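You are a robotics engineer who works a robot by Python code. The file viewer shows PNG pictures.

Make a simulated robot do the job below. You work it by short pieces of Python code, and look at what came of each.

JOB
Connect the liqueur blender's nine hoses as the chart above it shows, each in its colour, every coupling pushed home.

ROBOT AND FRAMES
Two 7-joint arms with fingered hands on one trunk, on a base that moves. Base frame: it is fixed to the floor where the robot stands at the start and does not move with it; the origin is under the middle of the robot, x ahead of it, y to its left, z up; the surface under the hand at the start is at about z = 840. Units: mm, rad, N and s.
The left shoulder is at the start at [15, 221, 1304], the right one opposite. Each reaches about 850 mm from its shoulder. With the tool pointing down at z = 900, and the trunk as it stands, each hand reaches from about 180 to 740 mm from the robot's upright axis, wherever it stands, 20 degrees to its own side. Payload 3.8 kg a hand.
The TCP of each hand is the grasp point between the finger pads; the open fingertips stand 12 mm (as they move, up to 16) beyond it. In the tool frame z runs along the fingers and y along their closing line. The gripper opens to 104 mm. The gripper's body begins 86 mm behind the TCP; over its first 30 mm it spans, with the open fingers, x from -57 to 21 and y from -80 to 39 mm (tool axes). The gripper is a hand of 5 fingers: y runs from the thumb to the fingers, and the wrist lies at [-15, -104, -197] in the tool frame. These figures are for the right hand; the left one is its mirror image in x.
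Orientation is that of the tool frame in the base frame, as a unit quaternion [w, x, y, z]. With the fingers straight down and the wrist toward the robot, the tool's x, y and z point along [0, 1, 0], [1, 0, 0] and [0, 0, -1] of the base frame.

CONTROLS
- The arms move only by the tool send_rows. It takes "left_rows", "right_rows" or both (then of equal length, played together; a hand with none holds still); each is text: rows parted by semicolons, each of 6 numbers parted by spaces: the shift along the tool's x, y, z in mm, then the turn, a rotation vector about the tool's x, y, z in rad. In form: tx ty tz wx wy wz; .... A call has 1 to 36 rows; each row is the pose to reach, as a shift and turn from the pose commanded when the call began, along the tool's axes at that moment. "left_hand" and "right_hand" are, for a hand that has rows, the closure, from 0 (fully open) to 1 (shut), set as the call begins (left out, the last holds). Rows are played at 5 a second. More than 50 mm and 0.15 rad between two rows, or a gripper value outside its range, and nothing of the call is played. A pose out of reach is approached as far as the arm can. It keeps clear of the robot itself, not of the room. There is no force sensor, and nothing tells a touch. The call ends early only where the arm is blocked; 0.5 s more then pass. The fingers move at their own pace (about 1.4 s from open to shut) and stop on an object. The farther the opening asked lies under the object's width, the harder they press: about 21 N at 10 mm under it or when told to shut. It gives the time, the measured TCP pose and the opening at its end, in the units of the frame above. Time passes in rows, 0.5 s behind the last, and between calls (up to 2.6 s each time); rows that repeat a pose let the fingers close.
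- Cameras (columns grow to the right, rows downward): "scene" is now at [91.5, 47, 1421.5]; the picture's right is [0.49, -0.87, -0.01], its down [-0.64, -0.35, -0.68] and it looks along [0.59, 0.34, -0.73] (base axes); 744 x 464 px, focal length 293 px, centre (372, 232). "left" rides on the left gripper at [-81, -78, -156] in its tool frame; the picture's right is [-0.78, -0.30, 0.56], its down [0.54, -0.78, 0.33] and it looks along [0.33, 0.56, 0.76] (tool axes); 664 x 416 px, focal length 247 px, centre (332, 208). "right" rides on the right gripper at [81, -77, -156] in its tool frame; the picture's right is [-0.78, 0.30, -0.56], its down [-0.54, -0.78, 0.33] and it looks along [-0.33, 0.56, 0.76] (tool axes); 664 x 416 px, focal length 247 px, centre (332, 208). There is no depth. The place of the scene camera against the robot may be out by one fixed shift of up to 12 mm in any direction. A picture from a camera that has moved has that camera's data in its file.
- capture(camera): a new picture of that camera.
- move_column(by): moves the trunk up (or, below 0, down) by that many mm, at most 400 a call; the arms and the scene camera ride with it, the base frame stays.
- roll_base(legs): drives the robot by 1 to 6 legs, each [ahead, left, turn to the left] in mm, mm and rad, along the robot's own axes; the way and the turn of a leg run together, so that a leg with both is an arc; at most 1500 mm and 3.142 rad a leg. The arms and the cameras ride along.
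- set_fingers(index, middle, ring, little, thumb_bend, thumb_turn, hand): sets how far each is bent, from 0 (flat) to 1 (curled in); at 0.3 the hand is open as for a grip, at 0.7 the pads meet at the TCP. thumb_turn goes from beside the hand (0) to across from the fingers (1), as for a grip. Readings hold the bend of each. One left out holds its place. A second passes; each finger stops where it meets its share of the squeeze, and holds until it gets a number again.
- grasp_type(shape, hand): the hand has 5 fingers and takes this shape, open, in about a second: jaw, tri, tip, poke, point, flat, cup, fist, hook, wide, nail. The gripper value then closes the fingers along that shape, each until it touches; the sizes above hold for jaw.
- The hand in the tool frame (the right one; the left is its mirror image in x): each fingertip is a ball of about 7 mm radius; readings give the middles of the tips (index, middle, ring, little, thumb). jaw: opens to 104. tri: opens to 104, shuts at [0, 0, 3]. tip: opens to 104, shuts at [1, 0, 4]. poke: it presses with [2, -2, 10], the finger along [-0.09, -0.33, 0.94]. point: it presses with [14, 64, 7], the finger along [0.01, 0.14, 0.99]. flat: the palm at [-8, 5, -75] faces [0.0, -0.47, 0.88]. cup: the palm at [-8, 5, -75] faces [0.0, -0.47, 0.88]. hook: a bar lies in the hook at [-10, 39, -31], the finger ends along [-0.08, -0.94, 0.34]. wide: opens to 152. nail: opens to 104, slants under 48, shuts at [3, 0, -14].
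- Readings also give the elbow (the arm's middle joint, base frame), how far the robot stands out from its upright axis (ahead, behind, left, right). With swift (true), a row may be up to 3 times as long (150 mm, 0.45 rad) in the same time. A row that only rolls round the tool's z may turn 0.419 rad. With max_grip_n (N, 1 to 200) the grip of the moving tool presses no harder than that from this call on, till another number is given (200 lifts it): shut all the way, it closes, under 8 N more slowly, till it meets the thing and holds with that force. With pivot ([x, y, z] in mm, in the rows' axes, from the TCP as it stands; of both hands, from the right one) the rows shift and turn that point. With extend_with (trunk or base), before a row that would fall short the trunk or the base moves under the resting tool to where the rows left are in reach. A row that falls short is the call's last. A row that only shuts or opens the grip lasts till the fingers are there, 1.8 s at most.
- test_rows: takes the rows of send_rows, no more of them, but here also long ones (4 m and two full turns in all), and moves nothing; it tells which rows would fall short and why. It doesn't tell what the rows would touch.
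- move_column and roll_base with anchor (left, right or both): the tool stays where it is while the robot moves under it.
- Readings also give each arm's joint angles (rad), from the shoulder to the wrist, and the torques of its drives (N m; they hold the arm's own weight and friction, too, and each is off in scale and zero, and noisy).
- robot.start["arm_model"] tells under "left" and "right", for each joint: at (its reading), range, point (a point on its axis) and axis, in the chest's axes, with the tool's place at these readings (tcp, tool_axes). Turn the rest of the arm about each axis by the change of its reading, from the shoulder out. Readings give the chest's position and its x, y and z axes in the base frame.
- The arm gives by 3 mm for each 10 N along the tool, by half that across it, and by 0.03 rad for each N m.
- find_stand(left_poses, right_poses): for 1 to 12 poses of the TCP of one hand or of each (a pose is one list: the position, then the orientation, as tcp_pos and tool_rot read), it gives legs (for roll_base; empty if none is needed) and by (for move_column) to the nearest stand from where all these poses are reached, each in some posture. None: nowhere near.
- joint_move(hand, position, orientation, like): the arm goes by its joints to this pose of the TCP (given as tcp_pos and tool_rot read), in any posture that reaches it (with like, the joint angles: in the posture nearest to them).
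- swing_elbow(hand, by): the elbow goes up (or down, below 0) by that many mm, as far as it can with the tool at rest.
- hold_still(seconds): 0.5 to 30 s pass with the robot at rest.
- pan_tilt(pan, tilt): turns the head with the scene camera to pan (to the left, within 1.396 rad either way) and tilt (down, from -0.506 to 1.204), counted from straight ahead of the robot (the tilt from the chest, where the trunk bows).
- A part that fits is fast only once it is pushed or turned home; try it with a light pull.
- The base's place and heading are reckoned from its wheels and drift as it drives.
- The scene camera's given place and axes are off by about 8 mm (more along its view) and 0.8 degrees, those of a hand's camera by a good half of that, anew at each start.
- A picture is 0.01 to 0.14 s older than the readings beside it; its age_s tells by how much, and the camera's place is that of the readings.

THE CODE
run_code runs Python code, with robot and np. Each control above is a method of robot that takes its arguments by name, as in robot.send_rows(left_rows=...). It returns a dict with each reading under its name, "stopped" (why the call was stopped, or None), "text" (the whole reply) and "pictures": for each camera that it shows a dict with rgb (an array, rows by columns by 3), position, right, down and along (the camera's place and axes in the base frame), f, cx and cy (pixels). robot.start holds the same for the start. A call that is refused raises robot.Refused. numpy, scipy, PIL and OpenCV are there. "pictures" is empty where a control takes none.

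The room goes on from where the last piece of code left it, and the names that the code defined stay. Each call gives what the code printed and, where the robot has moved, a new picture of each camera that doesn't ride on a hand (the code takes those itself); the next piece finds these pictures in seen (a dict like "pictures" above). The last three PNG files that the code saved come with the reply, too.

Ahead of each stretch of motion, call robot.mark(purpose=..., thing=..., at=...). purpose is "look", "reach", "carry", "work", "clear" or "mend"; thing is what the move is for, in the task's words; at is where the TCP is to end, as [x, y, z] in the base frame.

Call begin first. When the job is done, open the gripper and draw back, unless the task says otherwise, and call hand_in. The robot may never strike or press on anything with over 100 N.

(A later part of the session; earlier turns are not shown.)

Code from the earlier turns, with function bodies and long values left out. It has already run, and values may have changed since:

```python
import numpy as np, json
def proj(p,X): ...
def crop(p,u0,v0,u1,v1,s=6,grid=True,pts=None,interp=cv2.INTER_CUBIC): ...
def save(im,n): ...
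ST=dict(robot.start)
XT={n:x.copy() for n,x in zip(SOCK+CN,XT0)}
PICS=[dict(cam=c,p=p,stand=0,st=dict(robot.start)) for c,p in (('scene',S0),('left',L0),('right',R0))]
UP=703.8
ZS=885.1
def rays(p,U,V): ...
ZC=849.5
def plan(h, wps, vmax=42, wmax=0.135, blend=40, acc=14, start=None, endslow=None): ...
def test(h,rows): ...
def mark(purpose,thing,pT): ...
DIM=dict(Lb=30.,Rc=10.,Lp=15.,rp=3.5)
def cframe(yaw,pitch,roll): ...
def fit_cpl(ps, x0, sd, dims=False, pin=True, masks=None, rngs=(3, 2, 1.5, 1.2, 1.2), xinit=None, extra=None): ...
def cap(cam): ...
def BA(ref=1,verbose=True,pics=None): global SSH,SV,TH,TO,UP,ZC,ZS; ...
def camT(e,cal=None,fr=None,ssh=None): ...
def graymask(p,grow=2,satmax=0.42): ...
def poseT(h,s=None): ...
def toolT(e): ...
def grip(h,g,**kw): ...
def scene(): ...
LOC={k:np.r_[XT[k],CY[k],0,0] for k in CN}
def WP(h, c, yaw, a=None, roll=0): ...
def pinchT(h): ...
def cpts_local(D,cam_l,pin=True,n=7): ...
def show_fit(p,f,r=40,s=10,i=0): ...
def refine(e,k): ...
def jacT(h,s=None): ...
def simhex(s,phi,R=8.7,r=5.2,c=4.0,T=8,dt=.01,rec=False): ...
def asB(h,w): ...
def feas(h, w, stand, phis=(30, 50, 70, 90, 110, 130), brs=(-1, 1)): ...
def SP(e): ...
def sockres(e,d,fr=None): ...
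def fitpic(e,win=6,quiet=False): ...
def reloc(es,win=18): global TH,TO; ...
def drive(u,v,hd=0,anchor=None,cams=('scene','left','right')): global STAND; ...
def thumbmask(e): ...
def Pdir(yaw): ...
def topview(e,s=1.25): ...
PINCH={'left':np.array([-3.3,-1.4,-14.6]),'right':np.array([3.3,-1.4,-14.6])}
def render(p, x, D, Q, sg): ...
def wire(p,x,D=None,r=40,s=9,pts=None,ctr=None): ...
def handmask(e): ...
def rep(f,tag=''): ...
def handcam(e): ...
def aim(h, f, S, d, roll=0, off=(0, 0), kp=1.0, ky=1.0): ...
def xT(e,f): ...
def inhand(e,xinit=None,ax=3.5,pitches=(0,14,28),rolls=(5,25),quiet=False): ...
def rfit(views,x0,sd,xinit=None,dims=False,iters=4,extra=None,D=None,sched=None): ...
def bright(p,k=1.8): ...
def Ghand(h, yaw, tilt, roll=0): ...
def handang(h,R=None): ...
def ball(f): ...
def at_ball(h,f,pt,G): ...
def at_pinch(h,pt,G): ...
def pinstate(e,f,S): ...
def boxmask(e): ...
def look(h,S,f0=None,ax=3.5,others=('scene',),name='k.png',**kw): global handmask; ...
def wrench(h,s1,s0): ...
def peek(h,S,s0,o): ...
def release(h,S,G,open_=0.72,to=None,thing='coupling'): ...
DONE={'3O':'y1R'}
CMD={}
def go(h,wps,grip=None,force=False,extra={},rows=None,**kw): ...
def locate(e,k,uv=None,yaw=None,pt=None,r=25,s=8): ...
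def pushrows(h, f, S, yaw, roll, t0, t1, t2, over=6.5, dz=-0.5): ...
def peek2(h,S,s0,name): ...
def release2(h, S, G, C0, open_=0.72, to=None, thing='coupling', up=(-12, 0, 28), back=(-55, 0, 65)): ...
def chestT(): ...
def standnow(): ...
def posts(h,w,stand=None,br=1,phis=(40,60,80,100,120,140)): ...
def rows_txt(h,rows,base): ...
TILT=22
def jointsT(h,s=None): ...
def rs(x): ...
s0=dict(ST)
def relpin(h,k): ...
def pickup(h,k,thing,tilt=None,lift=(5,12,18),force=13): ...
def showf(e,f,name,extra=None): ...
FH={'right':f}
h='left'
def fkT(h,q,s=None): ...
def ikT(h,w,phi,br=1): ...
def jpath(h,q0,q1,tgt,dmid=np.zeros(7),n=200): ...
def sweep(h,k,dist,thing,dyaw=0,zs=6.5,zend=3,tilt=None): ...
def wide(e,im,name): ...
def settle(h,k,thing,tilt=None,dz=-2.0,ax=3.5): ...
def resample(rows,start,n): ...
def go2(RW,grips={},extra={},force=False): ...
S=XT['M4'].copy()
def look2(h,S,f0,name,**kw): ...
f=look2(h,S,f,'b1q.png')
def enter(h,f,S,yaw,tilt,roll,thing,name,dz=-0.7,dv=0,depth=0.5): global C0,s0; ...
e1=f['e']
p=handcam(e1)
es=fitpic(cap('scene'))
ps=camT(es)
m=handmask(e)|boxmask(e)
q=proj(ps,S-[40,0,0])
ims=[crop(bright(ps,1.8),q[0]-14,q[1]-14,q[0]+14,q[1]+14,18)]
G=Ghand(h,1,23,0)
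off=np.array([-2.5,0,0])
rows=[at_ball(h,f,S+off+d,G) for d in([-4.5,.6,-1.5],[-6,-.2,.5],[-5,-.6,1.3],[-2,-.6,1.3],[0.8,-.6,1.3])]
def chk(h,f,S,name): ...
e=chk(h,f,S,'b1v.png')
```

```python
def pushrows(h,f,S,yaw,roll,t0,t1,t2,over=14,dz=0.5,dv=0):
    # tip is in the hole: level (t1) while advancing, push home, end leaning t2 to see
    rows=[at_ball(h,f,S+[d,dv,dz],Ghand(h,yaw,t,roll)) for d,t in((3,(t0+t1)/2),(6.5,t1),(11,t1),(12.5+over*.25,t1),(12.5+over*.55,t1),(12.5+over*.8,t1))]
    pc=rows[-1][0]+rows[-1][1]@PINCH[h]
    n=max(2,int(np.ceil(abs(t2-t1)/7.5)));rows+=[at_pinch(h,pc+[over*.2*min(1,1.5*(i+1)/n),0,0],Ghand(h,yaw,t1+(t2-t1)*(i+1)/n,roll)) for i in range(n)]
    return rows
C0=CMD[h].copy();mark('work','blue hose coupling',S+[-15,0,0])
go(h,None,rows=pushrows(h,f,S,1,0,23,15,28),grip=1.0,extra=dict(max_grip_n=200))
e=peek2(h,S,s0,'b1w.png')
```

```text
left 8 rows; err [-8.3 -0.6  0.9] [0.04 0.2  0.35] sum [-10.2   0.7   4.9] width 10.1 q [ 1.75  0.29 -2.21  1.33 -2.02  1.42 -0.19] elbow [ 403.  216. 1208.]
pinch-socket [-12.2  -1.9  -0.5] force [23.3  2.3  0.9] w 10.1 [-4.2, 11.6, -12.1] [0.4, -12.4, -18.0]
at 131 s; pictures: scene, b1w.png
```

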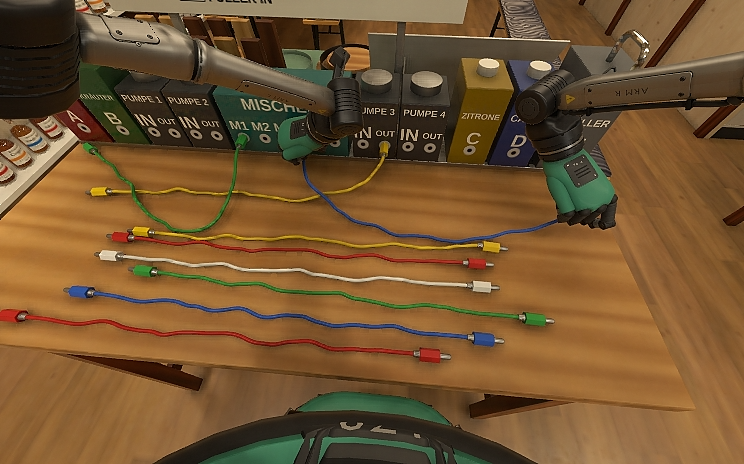

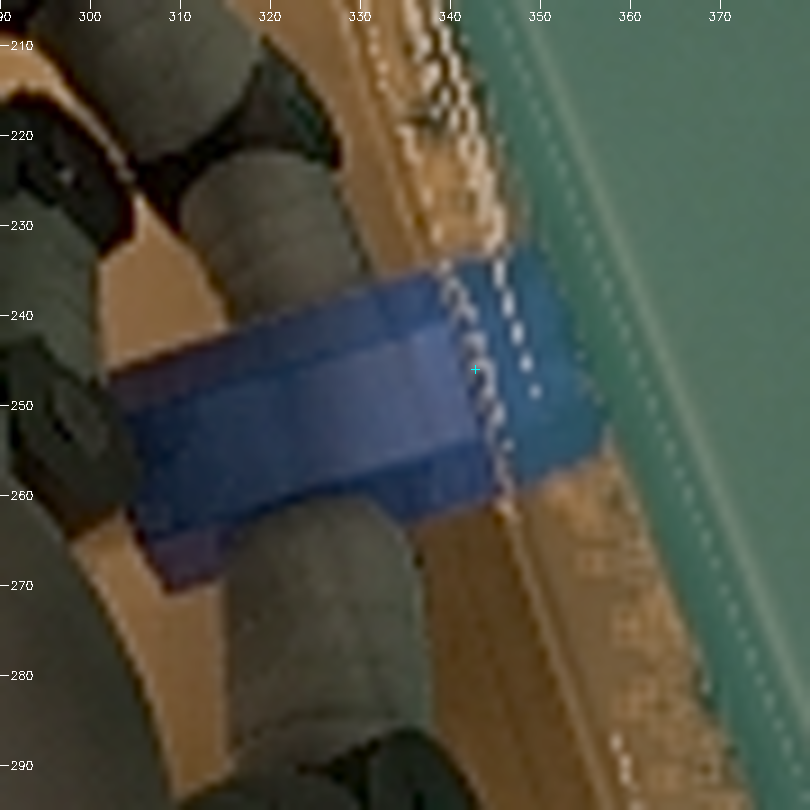

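```python
DONE['M4']='b1L'
release2('left',S,Ghand('left',1,28,0),C0,to=[WP('left',[540,230,975],50,24)],thing='blue hose coupling')
h='right';S=XT['4O'].copy();f=FH[h];G=Ghand(h,0,23,0)
mark('carry','blue hose coupling',S+[-17,0,0])
wps=[WP(h,[575,-370,965],-55,TILT),WP(h,[610,-260,985],-28,TILT),WP(h,[630,-170,945],-8,TILT),at_ball(h,f,S+[-38,-2,8],Ghand(h,-1,23,0)),at_ball(h,f,S+[-16,0,0],G)]
rows=plan(h,wps,vmax=32,acc=10,blend=35,endslow=(10,6))
for r_ in rows[::2]:print((r_[0]+r_[1]@[-15,-104,-197]).round(),(r_[0]+r_[1]@[81,-77,-156]).round())
print(test(h,rows))
```

```text
left 17 rows; err [10.1  3.8 -0.4] [ 0.14 -0.36 -0.41] sum [-0.1  4.5  4.5] width 28.9 q [ 1.94  0.7  -2.12  1.72 -1.6   1.91  0.37] elbow [ 353.  320. 1254.]
[ 614. -271. 1067.] [ 636. -376. 1065.]
[ 612. -252. 1103.] [ 643. -356. 1101.]
[ 601. -201. 1134.] [ 654. -295. 1132.]
[ 587. -144. 1144.] [ 661. -222. 1142.]
[ 572.  -95. 1129.] [ 662. -154. 1127.]
[ 558.  -55. 1099.] [ 659.  -95. 1097.]
[ 554.  -41. 1055.] [ 658.  -70. 1054.]
[ 565.  -39. 1045.] [ 670.  -67. 1045.]
(True, 'every row is in reach')
at 135 s; pictures: scene
```

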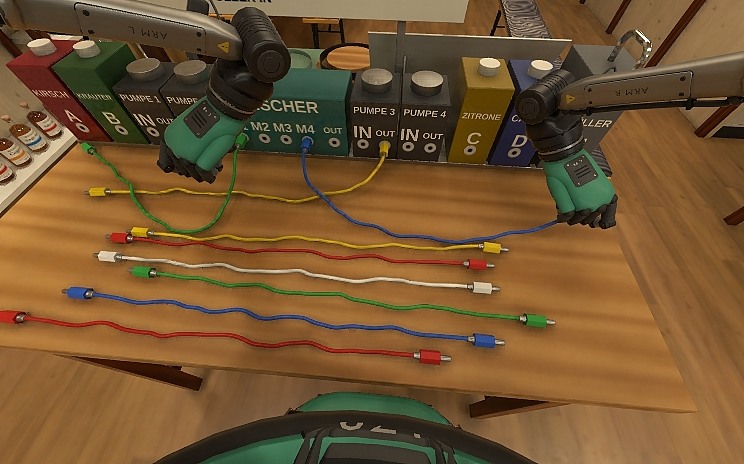

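```python
wps=[WP(h,[580,-375,945],-55,TILT),WP(h,[615,-265,955],-28,TILT),WP(h,[635,-170,925],-8,TILT),at_ball(h,f,S+[-36,-2,6],Ghand(h,-1,23,0)),at_ball(h,f,S+[-17,0,0],G)]
go(h,wps,vmax=32,acc=10,blend=35,endslow=(10,6))
f=look2(h,S,f,'b1x.png')
```

```text
right 15 rows; err [-1.9 -1.1 -1.9] [-0.12 -0.17 -0.07] sum [-1.7 -1.7 -3.4] width 16.0 q [ 1.68  0.1  -2.09  1.27 -1.96  1.59 -0.17] elbow [ 413. -288. 1189.]
  right sockets ['4I', '4O', 'C', 'D'] rms 0.1 dp [-0.2  0.4 -0.7] [0.5 1.5 2.1]
hand tip [34.6 -1.5  6.4] [ 5.  -2.3  1.6] ypr [  1.6   9.2 -73.6] sd [0.1 0.3 0.5] [0.5 0.7 1. ] rms [13.1] 
  tip-socket [-16.8  -0.7   1.7] pin yaw,pitch [ 1.5 17.4] pinch-socket [-50.2   1.   -8.5] hand [-0.2 23.2 -0.2]
at 138 s; pictures: scene, b1x.png
```

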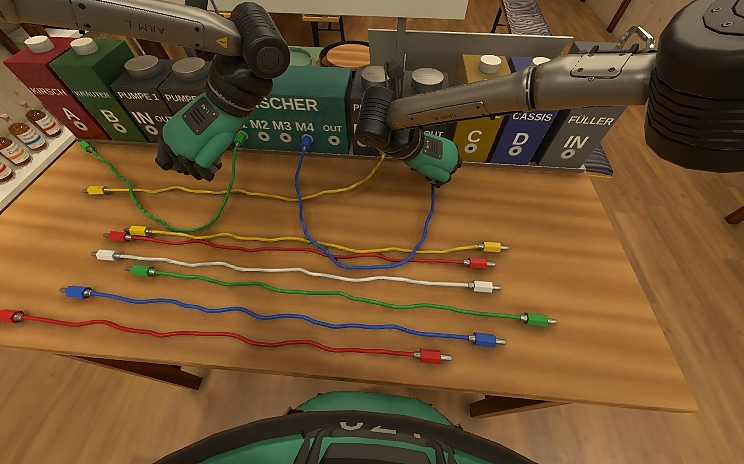

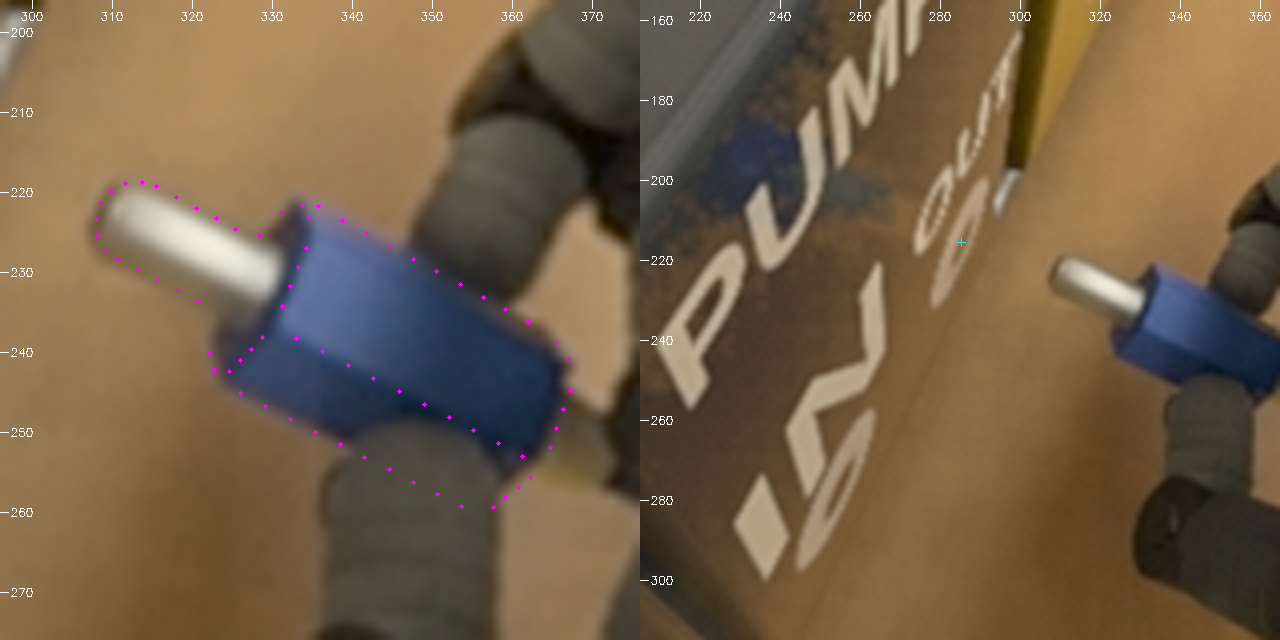

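```python
print(ST['right_fingertips'][0],ST['right_fingertips'][4])
for i,x in enumerate(PICS):
    if x['cam']!='scene' and i>58:
        P,R=toolT(x);pc=P+R@PINCH[x['cam']]
        if pc[2]<880 and x['st'][x['cam']+'_width']>25:
            hh=x['cam'];yw=handang(hh,R)[0];p=camT(x);m=handmask(x);best=None
            for dy in(0,-8):
                g=fit_cpl([p],np.r_[(pc+3*Pdir(yw))[:2],ZC,np.radians(yw+dy),0,0],np.array([5,5,.01,.2,.005,.005]),masks=[m],pin=False,rngs=(4,3,2))
                g=rfit([(p,m,hh)],g['x'],np.array([5,5,.01,.2,.005,.01]),iters=3)
                if best is None or g['rms'][0]<best['rms'][0]:best=g
            g2=rfit([(p,m,hh)],best['x'],np.array([5,5,5,.2,.5,2]),iters=3)
            tip=lambda x_:x_[:3]+cframe(*x_[3:])[:,0]*30
            print(i,hh,pc.round(1),'dz %.1f pitch %.1f roll %.1f tip dz %.1f'%(g2['x'][2]-ZC,np.degrees(g2['x'][4]),np.degrees(g2['x'][5]),tip(g2['x'])[2]-ZC),np.round(best['rms'],1),np.round(g2['rms'],1))
```

```text
[3.4, 15.6, -14.5] [1.4, -12.2, -17.3]
59 left [577.8 -76.8 853.4] dz -3.1 pitch 0.5 roll 5.7 tip dz -2.8 [11.4] [11.]
70 right [ 533.6 -198.5  878.1] dz 1.6 pitch 2.7 roll -3.2 tip dz 3.0 [9.7] [8.9]
73 right [ 536.  -198.4  848.8] dz 1.9 pitch 3.5 roll -2.7 tip dz 3.7 [11.] [8.8]
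79 left [491.4 189.9 876.3] dz 4.2 pitch 2.5 roll 0.5 tip dz 5.5 [15.5] [13.5]
80 left [533.1 188.2 850.3] dz -0.0 pitch 1.3 roll 1.7 tip dz 0.6 [11.] [10.8]
at 138 s; pictures: none, as the robot has not moved
```

```python
def unbias(h,f,dzc,dzt):
    # move the fitted centre and tip along the lines of sight
    g=dict(f);o=f['p']['position'];c=f['x'][:3];t=c+cframe(*f['x'][3:])[:,0]*30
    c=c+(o-c)*(-dzc/(o-c)[2]);t=t+(o-t)*(-dzt/(o-t)[2]);d=(t-c)/np.linalg.norm(t-c)
    g['x']=np.r_[t-30*d,np.arctan2(d[1],d[0]),np.arcsin(d[2]),f['x'][5]];g['tip']=t;print('unbiased',g['x'][:3].round(1),np.degrees(g['x'][3:]).round(1),t.round(1));return g
f=unbias(h,f,1.8,3.2)
e=enter(h,f,S,0,23,0,'blue hose coupling','b1y.png',dz=0)
```

```text
unbiased [ 4.6 -3.3 -0.2] [  0.1   6.5 -73.6] [34.4 -3.2  3.2]
right 6 rows; err [-1.4  0.8 -0.6] [-0.02 -0.29  0.48] sum [-3.1 -0.9 -4. ] width 15.5 q [ 1.67  0.06 -2.09  1.17 -1.96  1.56 -0.24] elbow [ 411. -279. 1184.]
  tip-socket [ 3.1  0.9 -0.2] pin yaw,pitch [ 0.5 14.8] pinch-socket [-30.6   3.9  -7.4] hand [ 0.5 23.3 -0. ]
[2.9 0.3 1.9] [3.4, 15.6, -14.5] [1.5, -11.4, -15.9]
at 140 s; pictures: scene, b1y.png
```

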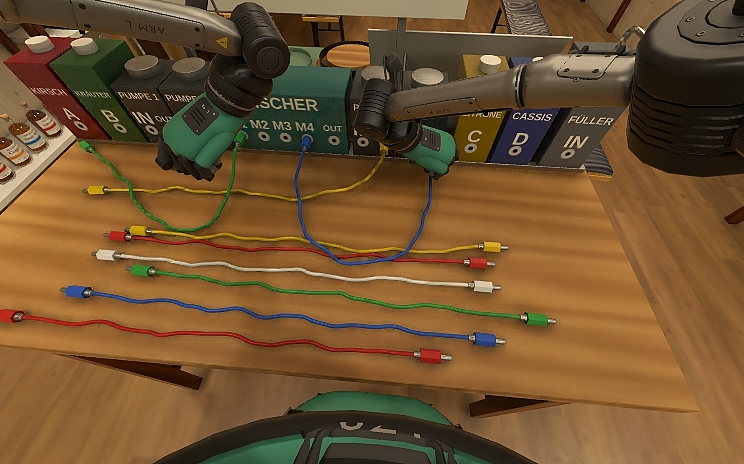

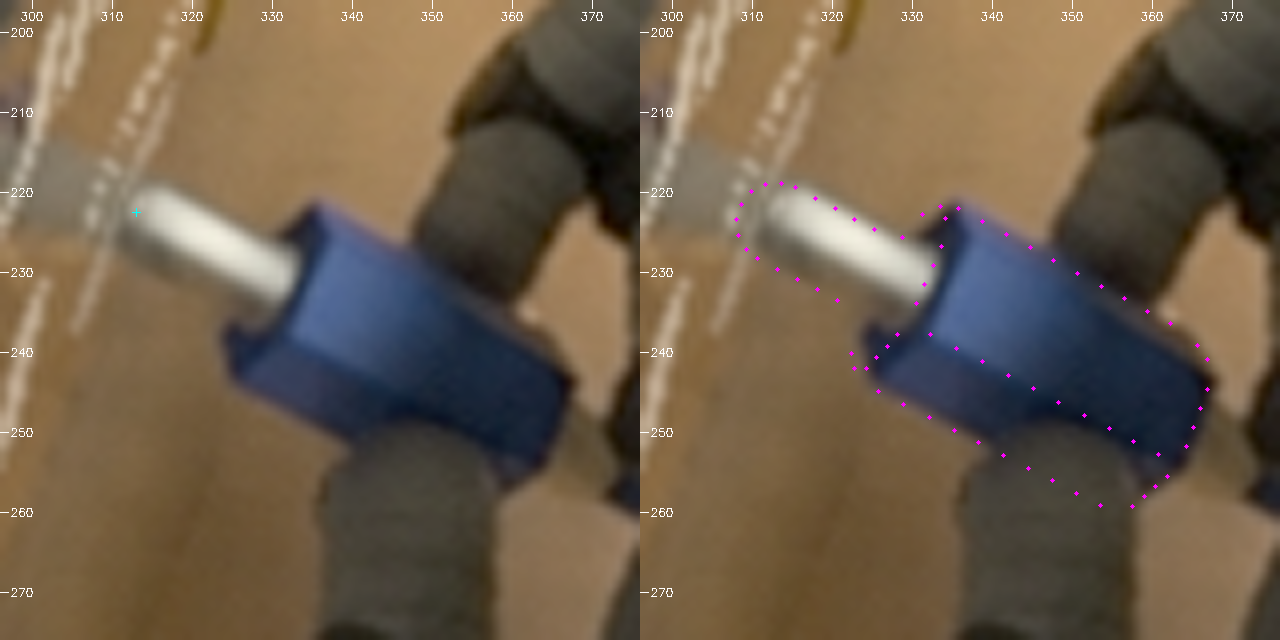

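```python
def panelmask(e,mm=1.0):
    # pixels beyond the line where the level of the socket meets the panel
    p=camT(e);U,V=np.meshgrid(np.arange(664)+.5,np.arange(416)+.5);d=rays(p,U,V);o=p['position'];t=(ZS-o[2])/np.minimum(d[...,2],-1e-3);return (o[0]+t*d[...,0]>UP-mm)
def refit(e,f,mm=1.5):
    h=e['cam'];p=handcam(e);m=handmask(e)|panelmask(e,mm);C=[]
    for dp in(-8,0,8):
        xi=f['x'].copy();xi[4]+=np.radians(dp);x0=np.array([f['x'][0],f['x'][1],f['x'][2],0,f['x'][4],f['x'][5]])
        C.append(rfit([(p,m,h)],x0,np.array([5,1.5,2.,.25,.5,2]),xinit=xi,iters=3))
    g=min(C,key=lambda g:g['rms'][0]);g['p']=p;g['tip']=g['x'][:3]+cframe(*g['x'][3:])[:,0]*30;rep(g,'tip %s'%g['tip'].round(1));return g
g=refit(e,f);pinstate(e,g,S);g2=unbias(h,g,1.8,3.2);pinstate(e,g2,S)
p=camT(e);save(np.concatenate([wire(bright(p,1.3),xT(e,g),None,40,8),crop(bright(p,1.1),295,205,335,245,16,pts=proj(p,S))],1),'b1z.png')
```

```text
tip [33.1 -2.9  6. ] [ 3.8 -3.3 -0.4] ypr [  0.8  12.2 -76.2] sd [0.1 0.3 0.5] [0.5 0.6 1. ] rms [14.4] 
  tip-socket [1.6 1.1 2.1] pin yaw,pitch [ 1.3 20.5] pinch-socket [-30.6   3.9  -7.4] hand [ 0.5 23.3 -0. ]
unbiased [ 3.3 -4.3 -2.2] [ -0.8   9.5 -76.2] [32.8 -4.7  2.8]
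  tip-socket [ 1.7 -0.6 -1. ] pin yaw,pitch [-0.4 17.8] pinch-socket [-30.6   3.9  -7.4] hand [ 0.5 23.3 -0. ]
at 140 s; pictures: b1z.png
```

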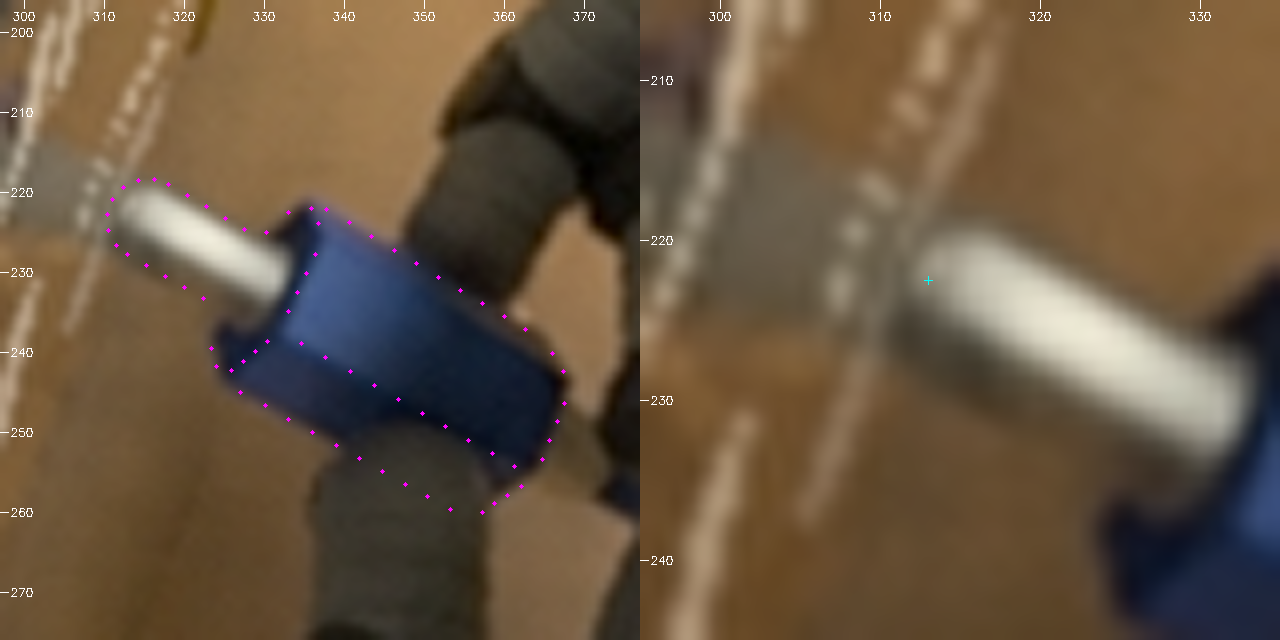

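```python
mark('mend','blue hose coupling',S+[-30,0,-5]);f=g;f['x'][0]+=0.8;G=Ghand(h,0,22,0);off=np.array([-1,0,0])
rows=[at_ball(h,f,S+off+d,G) for d in([-5,.8,1.5],[-6.5,0,0],[-5,-.4,-.8],[-2,-.4,-.8],[1.2,-.4,-.8])]
go(h,None,rows=rows)
e=chk(h,f,S,'b2a.png')
```

```text
right 5 rows; err [0.2 0.2 0.7] [ 0.28  0.45 -0.02] sum [-2.9 -0.7 -3.3] width 15.5 q [ 1.66  0.05 -2.08  1.13 -1.94  1.56 -0.27] elbow [ 413. -276. 1179.]
  tip-socket [ 4.2 -0.6  0.4] pin yaw,pitch [ 0.7 18.8] pinch-socket [-29.    2.4  -8.2] hand [-0.  21.5  0.3]
[ 1.6 -0.4 -0.5] [3.4, 15.6, -14.5] [2.4, -11.6, -15.9]
at 141 s; pictures: scene, b2a.png
```

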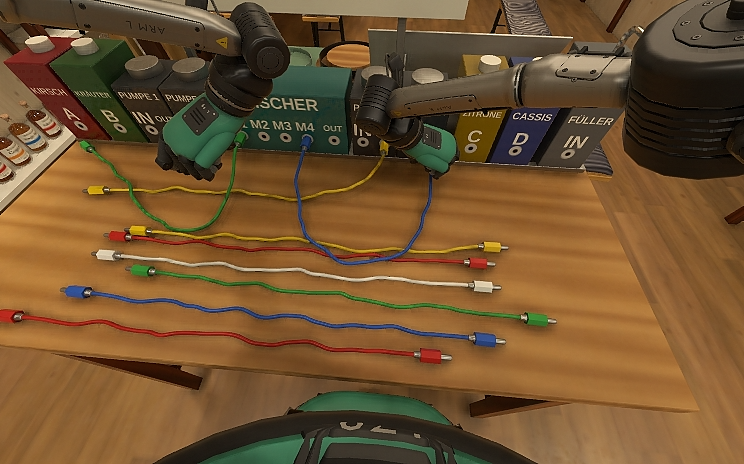

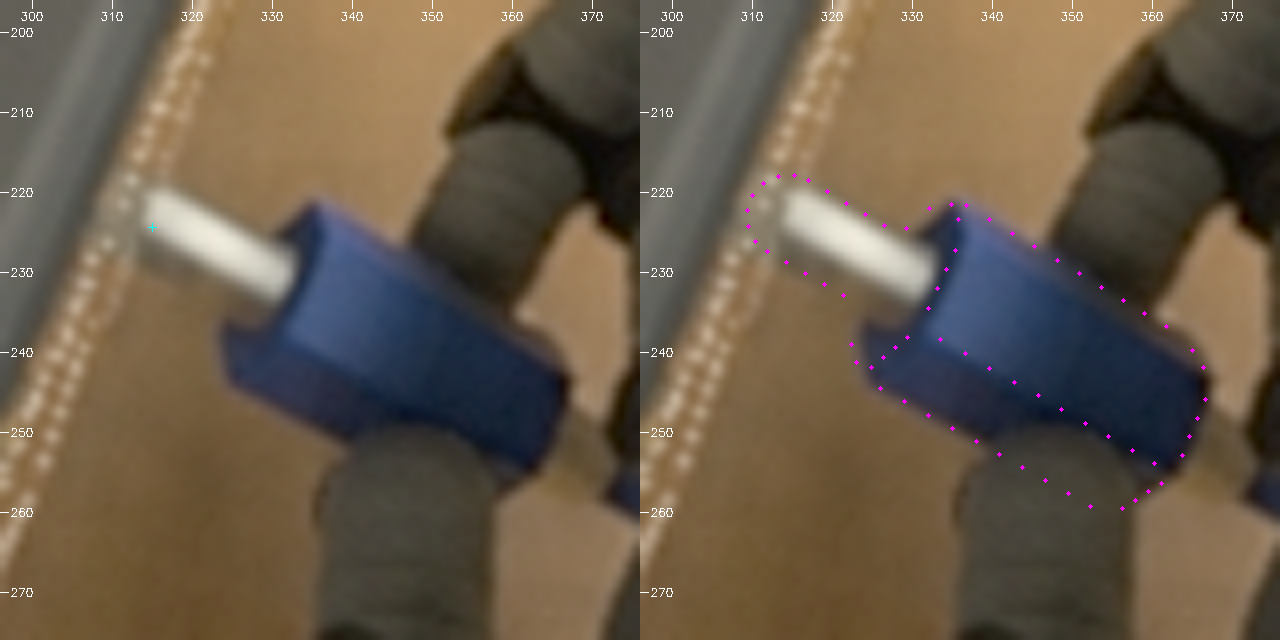

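```python
def pushrows(h,f,S,yaw,roll,t0,t1,t2,over=13,dz=0.3,dv=0,d0=0.7):
    # tip is in the hole: bring the body onto the axis while advancing (lean t1), push home, end leaning t2 to see
    c=f['x'][:3];a0=Ghand(h,yaw,t0,roll)@cframe(*f['x'][3:])[:,0];rows=[]
    for d,s_ in((d0+1.8,.3),(d0+3.6,.7),(d0+6,1),(11,1),(12.5+over*.25,1),(12.5+over*.55,1),(12.5+over*.8,1)):
        G=Ghand(h,yaw,t0+(t1-t0)*s_,roll);a=a0*(1-s_)+np.array([1.,0,0])*s_;a/=np.linalg.norm(a)
        rows.append(at_pinch(h,S+[d,dv,dz]-26.5*a-G@c,G))
    pc=rows[-1][0]+rows[-1][1]@PINCH[h]
    n=max(2,int(np.ceil(abs(t2-t1)/7.5)));rows+=[at_pinch(h,pc+[over*.2*min(1,1.5*(i+1)/n),0,0],Ghand(h,yaw,t1+(t2-t1)*(i+1)/n,roll)) for i in range(n)]
    return rows
C0=CMD[h].copy();mark('work','blue hose coupling',S+[-15,0,0])
go(h,None,rows=pushrows(h,f,S,0,0,21.5,18,29),grip=1.0,extra=dict(max_grip_n=200))
e=peek2(h,S,s0,'b2b.png')
```

```text
right 9 rows; err [-6.6 -0.  -0.1] [-0.19 -0.05 -0.3 ] sum [-9.5 -0.7 -3.4] width 14.1 q [ 1.66  0.03 -2.11  1.11 -2.01  1.53 -0.18] elbow [ 411. -273. 1182.]
pinch-socket [-12.1   3.4  -0.6] force [15.8 -0.   0.4] w 14.1 [3.9, 16.0, -13.9] [0.4, -9.5, -17.4]
at 144 s; pictures: scene, b2b.png
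```

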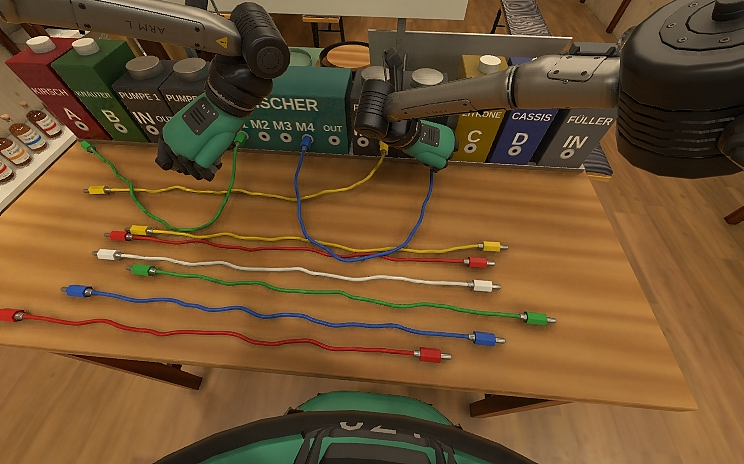

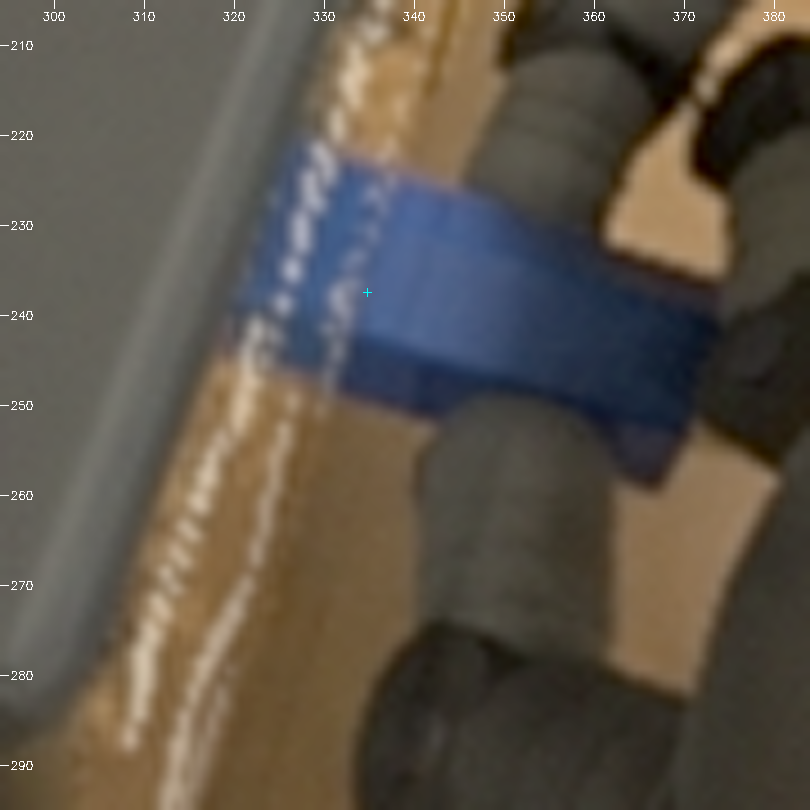

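```python
DONE['4O']='b1R';k='y2R'
es=fitpic(cap('scene'),quiet=True);im1=locate(es,k,yaw=-98,r=20,s=16)
c=LOC[k][:3].copy();yw=np.degrees(LOC[k][3]);pk=c-3.5*Pdir(yw)
release2(h,S,Ghand(h,0,29,0),C0,to=[WP(h,[560,-215,950],-50,24),WP(h,pk+[6,3,65],yw+6,TILT,-1),WP(h,pk+[2,0,30],yw,TILT,-1)],thing='blue hose coupling')
e=fitpic(cap(h),quiet=True);im=locate(e,k,r=40,s=8);relpin(h,k);wide(e,im,'y2a.png')
es=fitpic(cap('scene'),quiet=True);save(topview(es),'y2b.png')
```

```text
y2R [ 492.2 -249.4  849.1] yaw -89.4 moved [-2.3  2. ] rms [16.]
right 22 rows; err [ 8.4 -0.7  0.7] [ 0.19 -0.08  0.26] sum [-1.1 -1.4 -2.7] width 29.0 q [ 1.68  0.39 -2.08  1.34 -1.12  1.78  0.98] elbow [ 398. -374. 1188.]
y2R [ 494.1 -250.5  849.1] yaw -90.0 moved [ 2.  -1.1] rms [8.9]
coupling from pinch: ahead 3.6 left -2.5 up -30.6; yaw diff -0.8
at 149 s; pictures: scene, y2a.png, y2b.png
```

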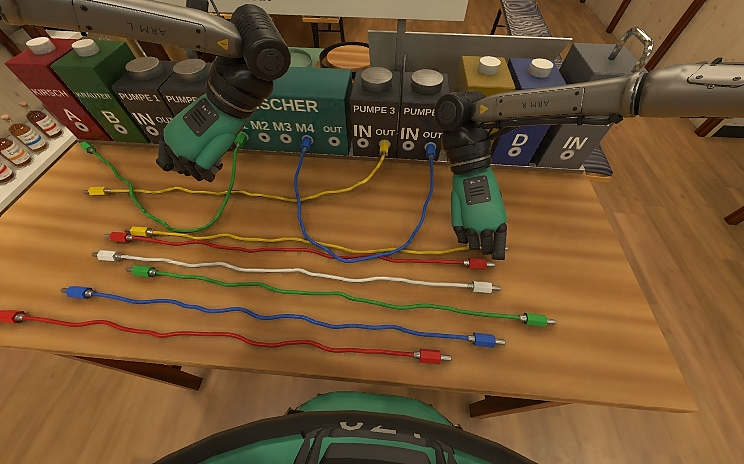

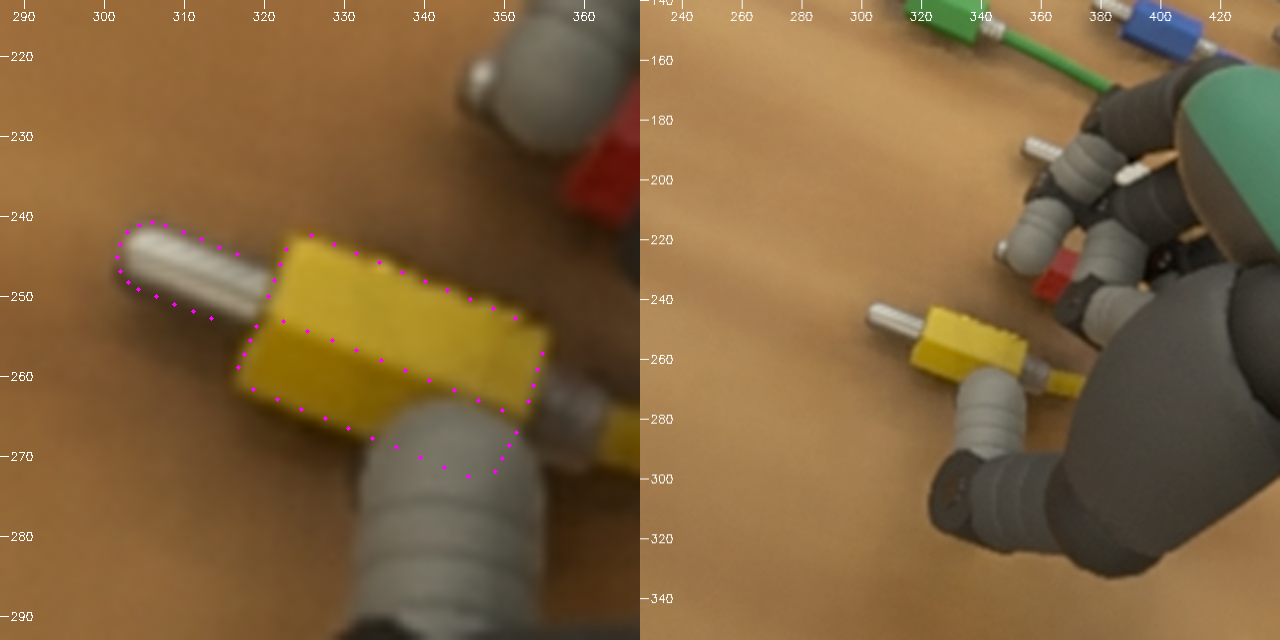

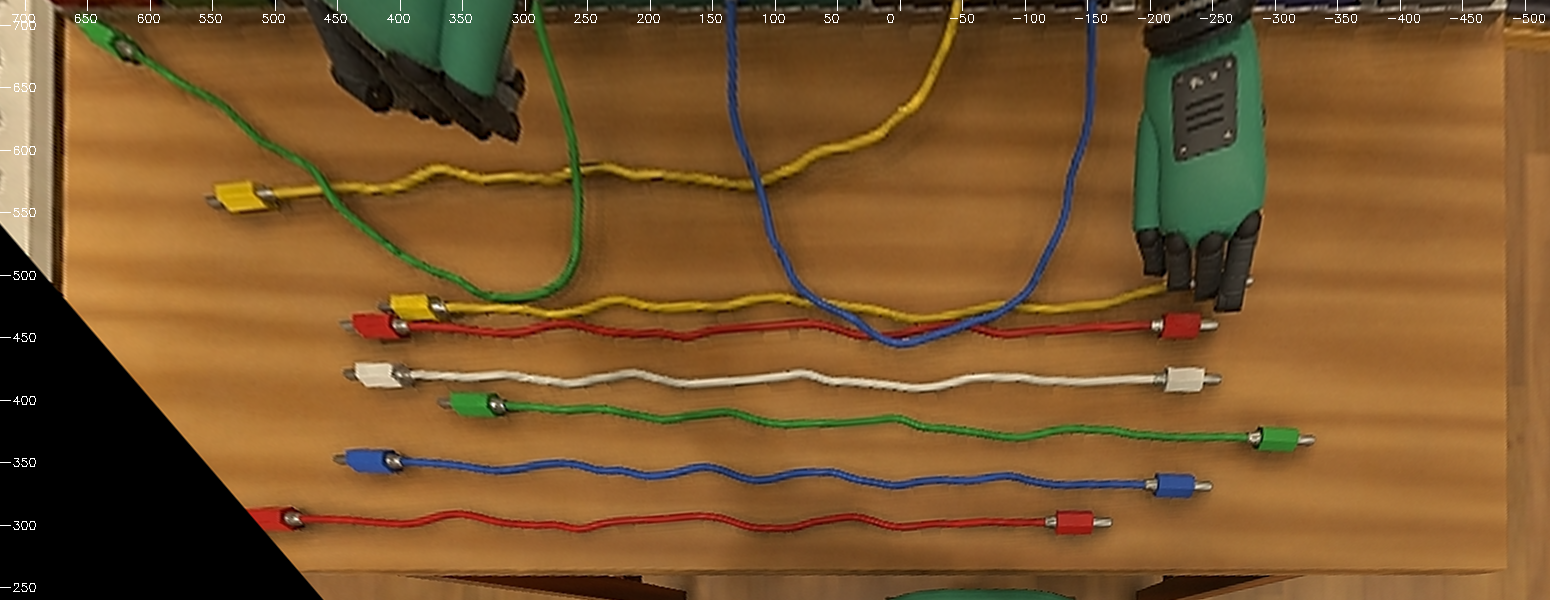

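```python
e,im=sweep(h,k,25,'yellow hose coupling',6);wide(e,im,'y2c.png')
```

```text
right 11 rows; err [-0.2 -1.3 -0.9] [-0.24 -0.36 -0.15] sum [-1.3 -2.7 -3.6] width 29.0 q [ 1.61  0.3  -2.1   1.19 -1.19  1.78  0.85] elbow [ 404. -348. 1172.]
y2R [ 515.7 -250.7  849.1] yaw -78.9 moved [21.5 -0.2] rms [10.8]
coupling from pinch: ahead 2.0 left -4.2 up -2.2; yaw diff 5.3
at 151 s; pictures: scene, y2c.png
```

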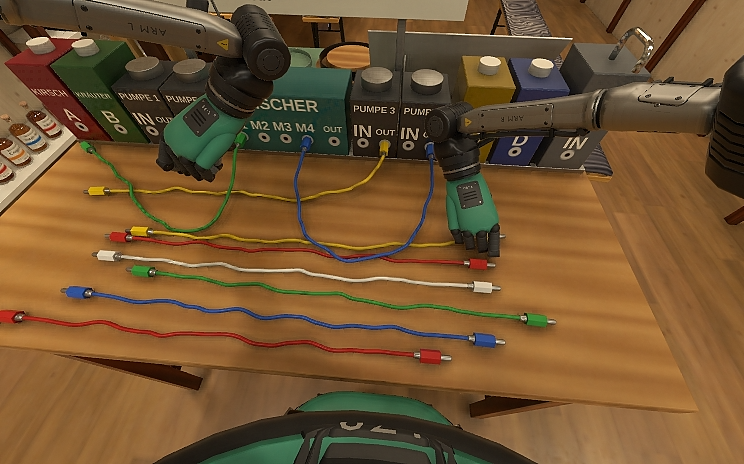

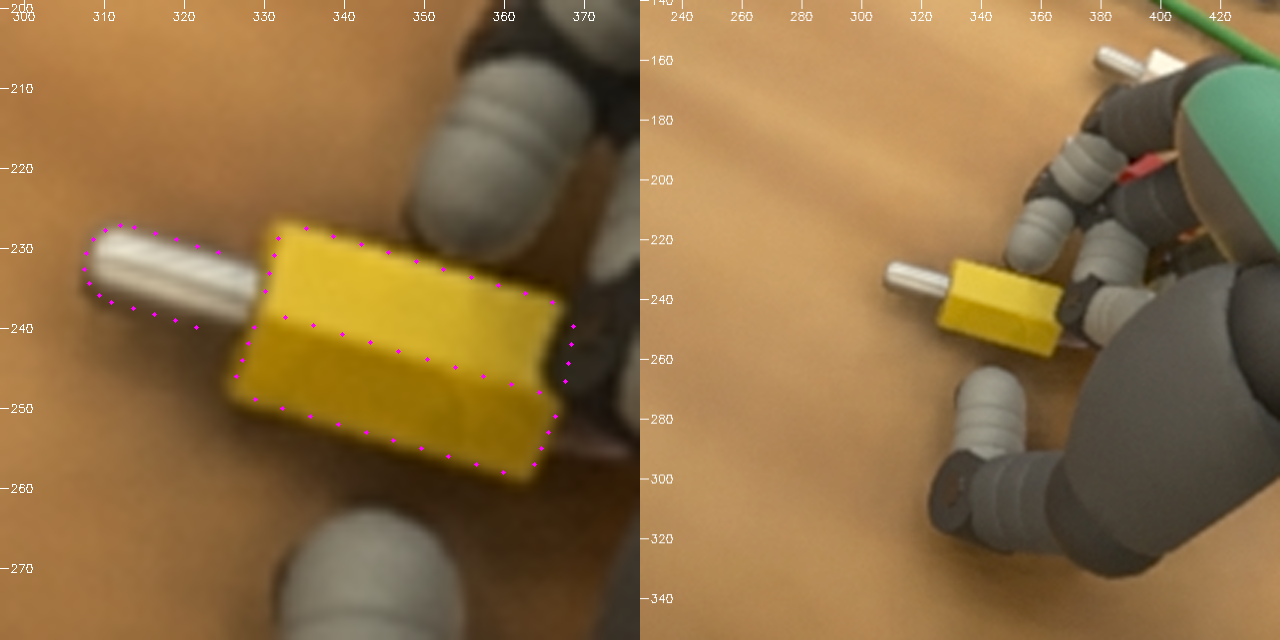

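```python
settle(h,k,'yellow hose coupling',ax=5.5)
e,f=pickup(h,k,'yellow hose coupling');showf(e,f,'y2d.png');FH[h]=f
```

```text
right 3 rows; err [-0.7  1.5  1.7] [-0.    0.06  0.1 ] sum [-2.  -1.2 -1.9] width 29.1 q [ 1.62  0.29 -2.11  1.24 -1.23  1.77  0.81] elbow [ 403. -350. 1172.]
coupling from pinch: ahead 7.1 left 0.4 up 0.3; yaw diff -0.1
width 13.4 tips [2.1, 12.6, -13.2] [2.5, -15.7, -14.9] [0.73, 0.97, 0.99, 1.0, 0.5, 1.0]
right 3 rows; err [ 0.2 -0.  -1.2] [-0.07  0.18 -0.03] sum [-1.8 -1.2 -3.1] width 14.2 q [ 1.65  0.31 -2.1   1.27 -1.22  1.79  0.83] elbow [ 404. -350. 1180.]
 lifted: width 14.2 [3.0, 12.6, -12.8] [2.8, -17.0, -14.3]
   starts: [(10.6, -2, -7), (10.6, -2, -7), (10.6, -2, -7), (10.6, -2, -7), (14.6, -1, -54), (14.6, -1, -54)]
hand tip [36.3  1.2  0.5] [6.3 0.6 1.3] ypr [ 1.1 -1.6 -7.1] sd [0.2 0.3 0.6] [0.7 1.2 1. ] rms [10.7]
at 155 s; pictures: scene, y2d.png
```

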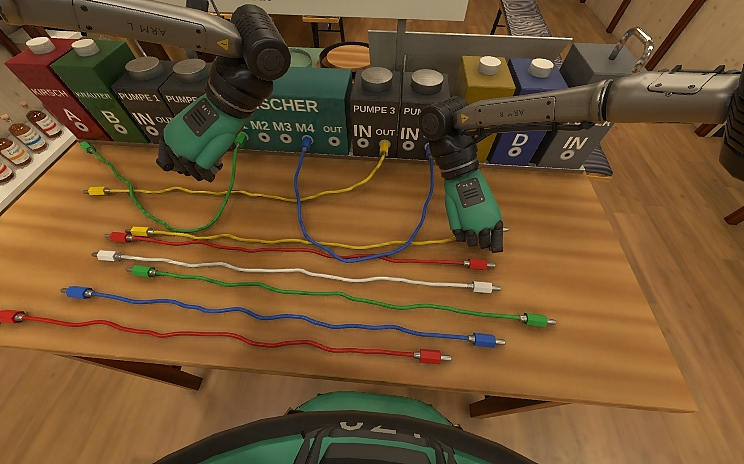

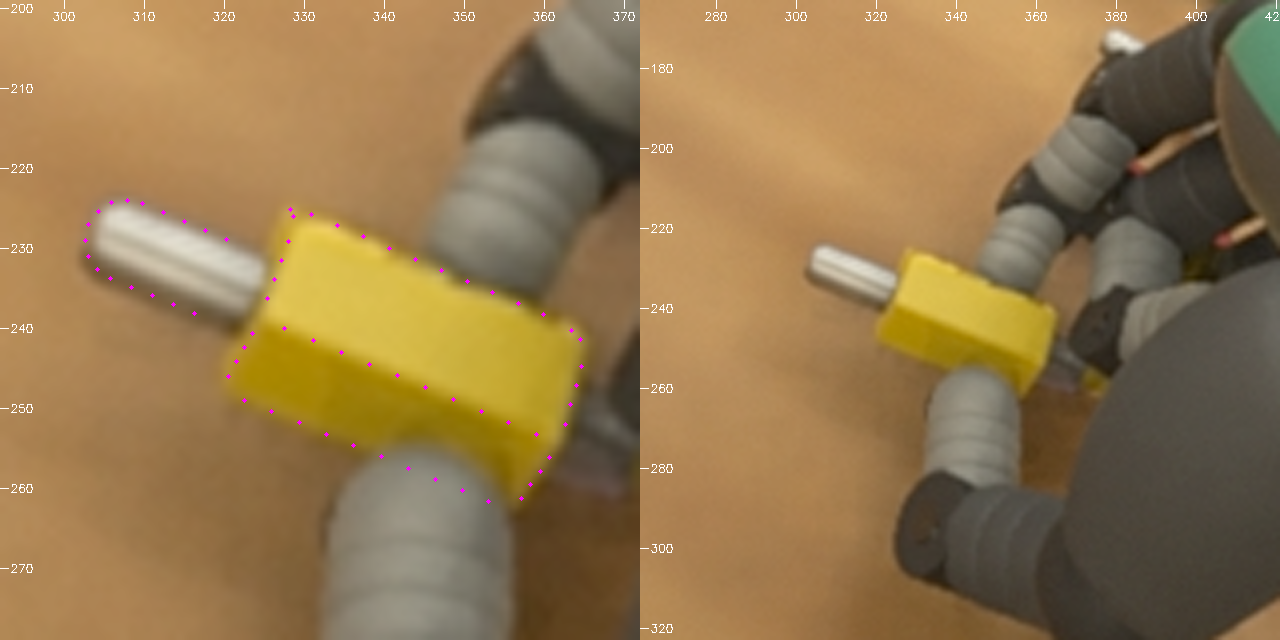

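```python
grip(h,1.0,max_grip_n=14);pc=pinchT(h)
mark('carry','yellow hose',[520,-432,874])
go(h,[WP(h,[519,-290,873],-83,TILT,-1),WP(h,[520,-432,874],-86,TILT,-1)],vmax=22,acc=8,blend=25)
print(ST['right_width'])
es=fitpic(cap('scene'),quiet=True);save(topview(es),'y2e.png')
```

```text
width 12.0 tips [3.0, 12.6, -12.8] [2.7, -15.2, -15.0] [0.73, 1.0, 1.0, 1.0, 0.5, 1.0]
right 12 rows; err [-1.3 -1.6  0.3] [-0.12  0.12 -0.15] sum [-3.1 -2.8 -2.8] width 11.7 q [ 1.73  0.7  -2.21  1.31 -1.33  1.78  0.58] elbow [ 357. -460. 1200.]
11.7
at 158 s; pictures: scene, y2e.png
```

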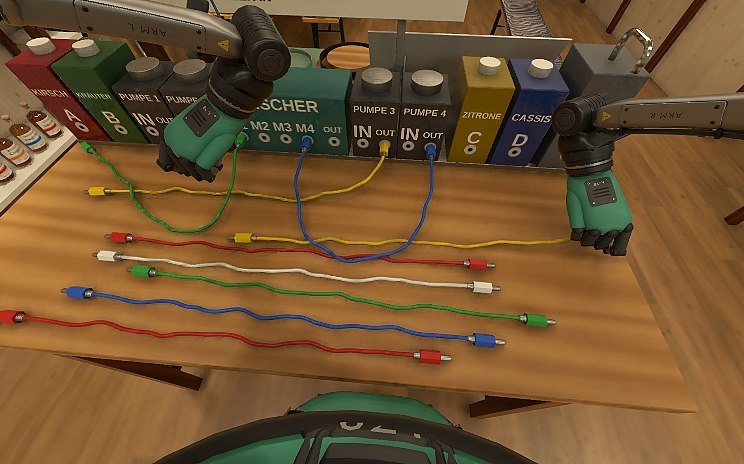

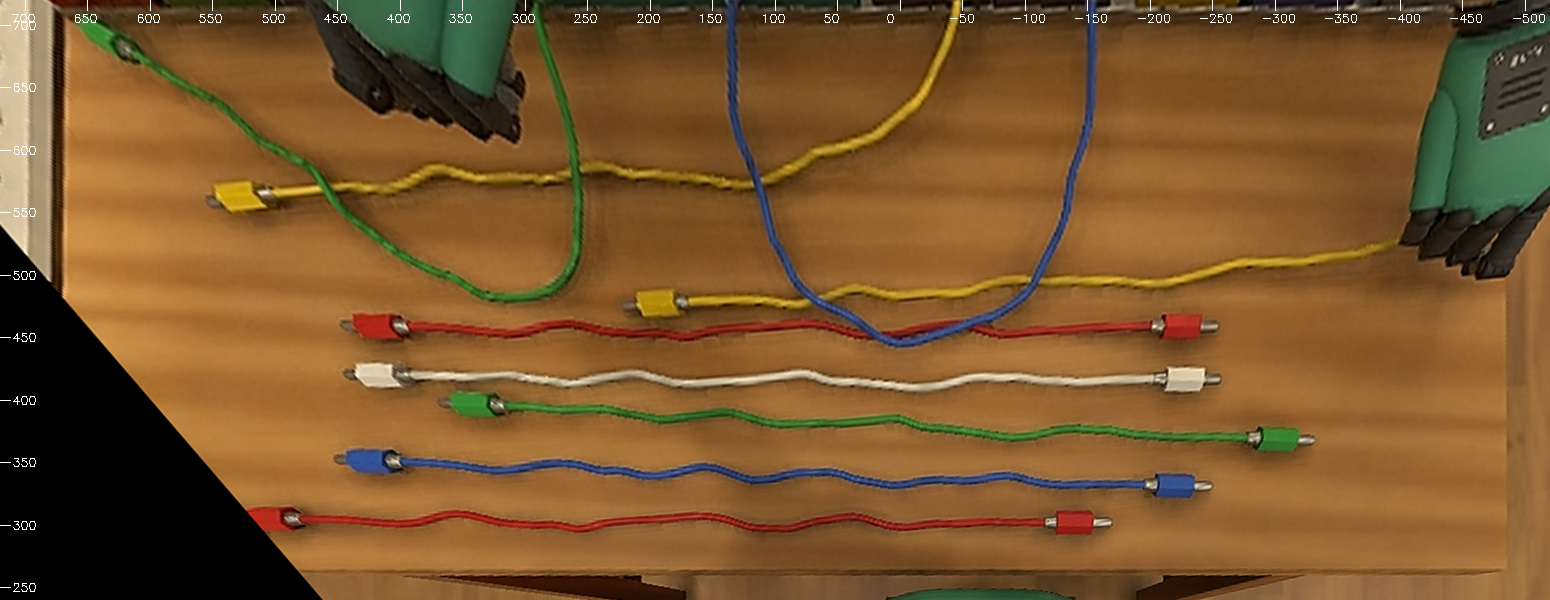

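```python
h='left';k='y2L';im1=locate(es,k,pt=(476,190),yaw=92,r=20,s=16)
def hover(h,k,thing,via=[],z=28,name=None,grip_=None,**kw):
    c=LOC[k][:3].copy();yw=np.degrees(LOC[k][3]);pk=c-3.5*Pdir(yw);mark('reach',thing,pk)
    kw.setdefault('vmax',42);kw.setdefault('blend',30)
    go(h,via+[WP(h,pk+[0,0,z+35],yw,TILT,-1),WP(h,pk+[0,0,z],yw,TILT,-1)],grip=grip_,**kw)
    e=fitpic(cap(h),quiet=True);im=locate(e,k,r=40,s=8);relpin(h,k);wide(e,im,name);return e
e=hover(h,k,'yellow hose coupling',name='y2f.png')
```

```text
y2L [475.  189.6 849.1] yaw 94.1 moved [ -19. -192.] rms [16.6]
left 10 rows; err [-0.1 -1.7 -0.9] [-0.18 -0.05  0.11] sum [-0.2  2.8  3.6] width 28.9 q [ 1.66  0.63 -2.05  1.48 -1.21  1.78  0.99] elbow [ 369.  304. 1186.]
y2L [476.  187.5 849.1] yaw 93.3 moved [ 1.1 -2.1] rms [14.4]
coupling from pinch: ahead 3.8 left -1.2 up -26.8; yaw diff -0.8
at 161 s; pictures: scene, y2f.png
```

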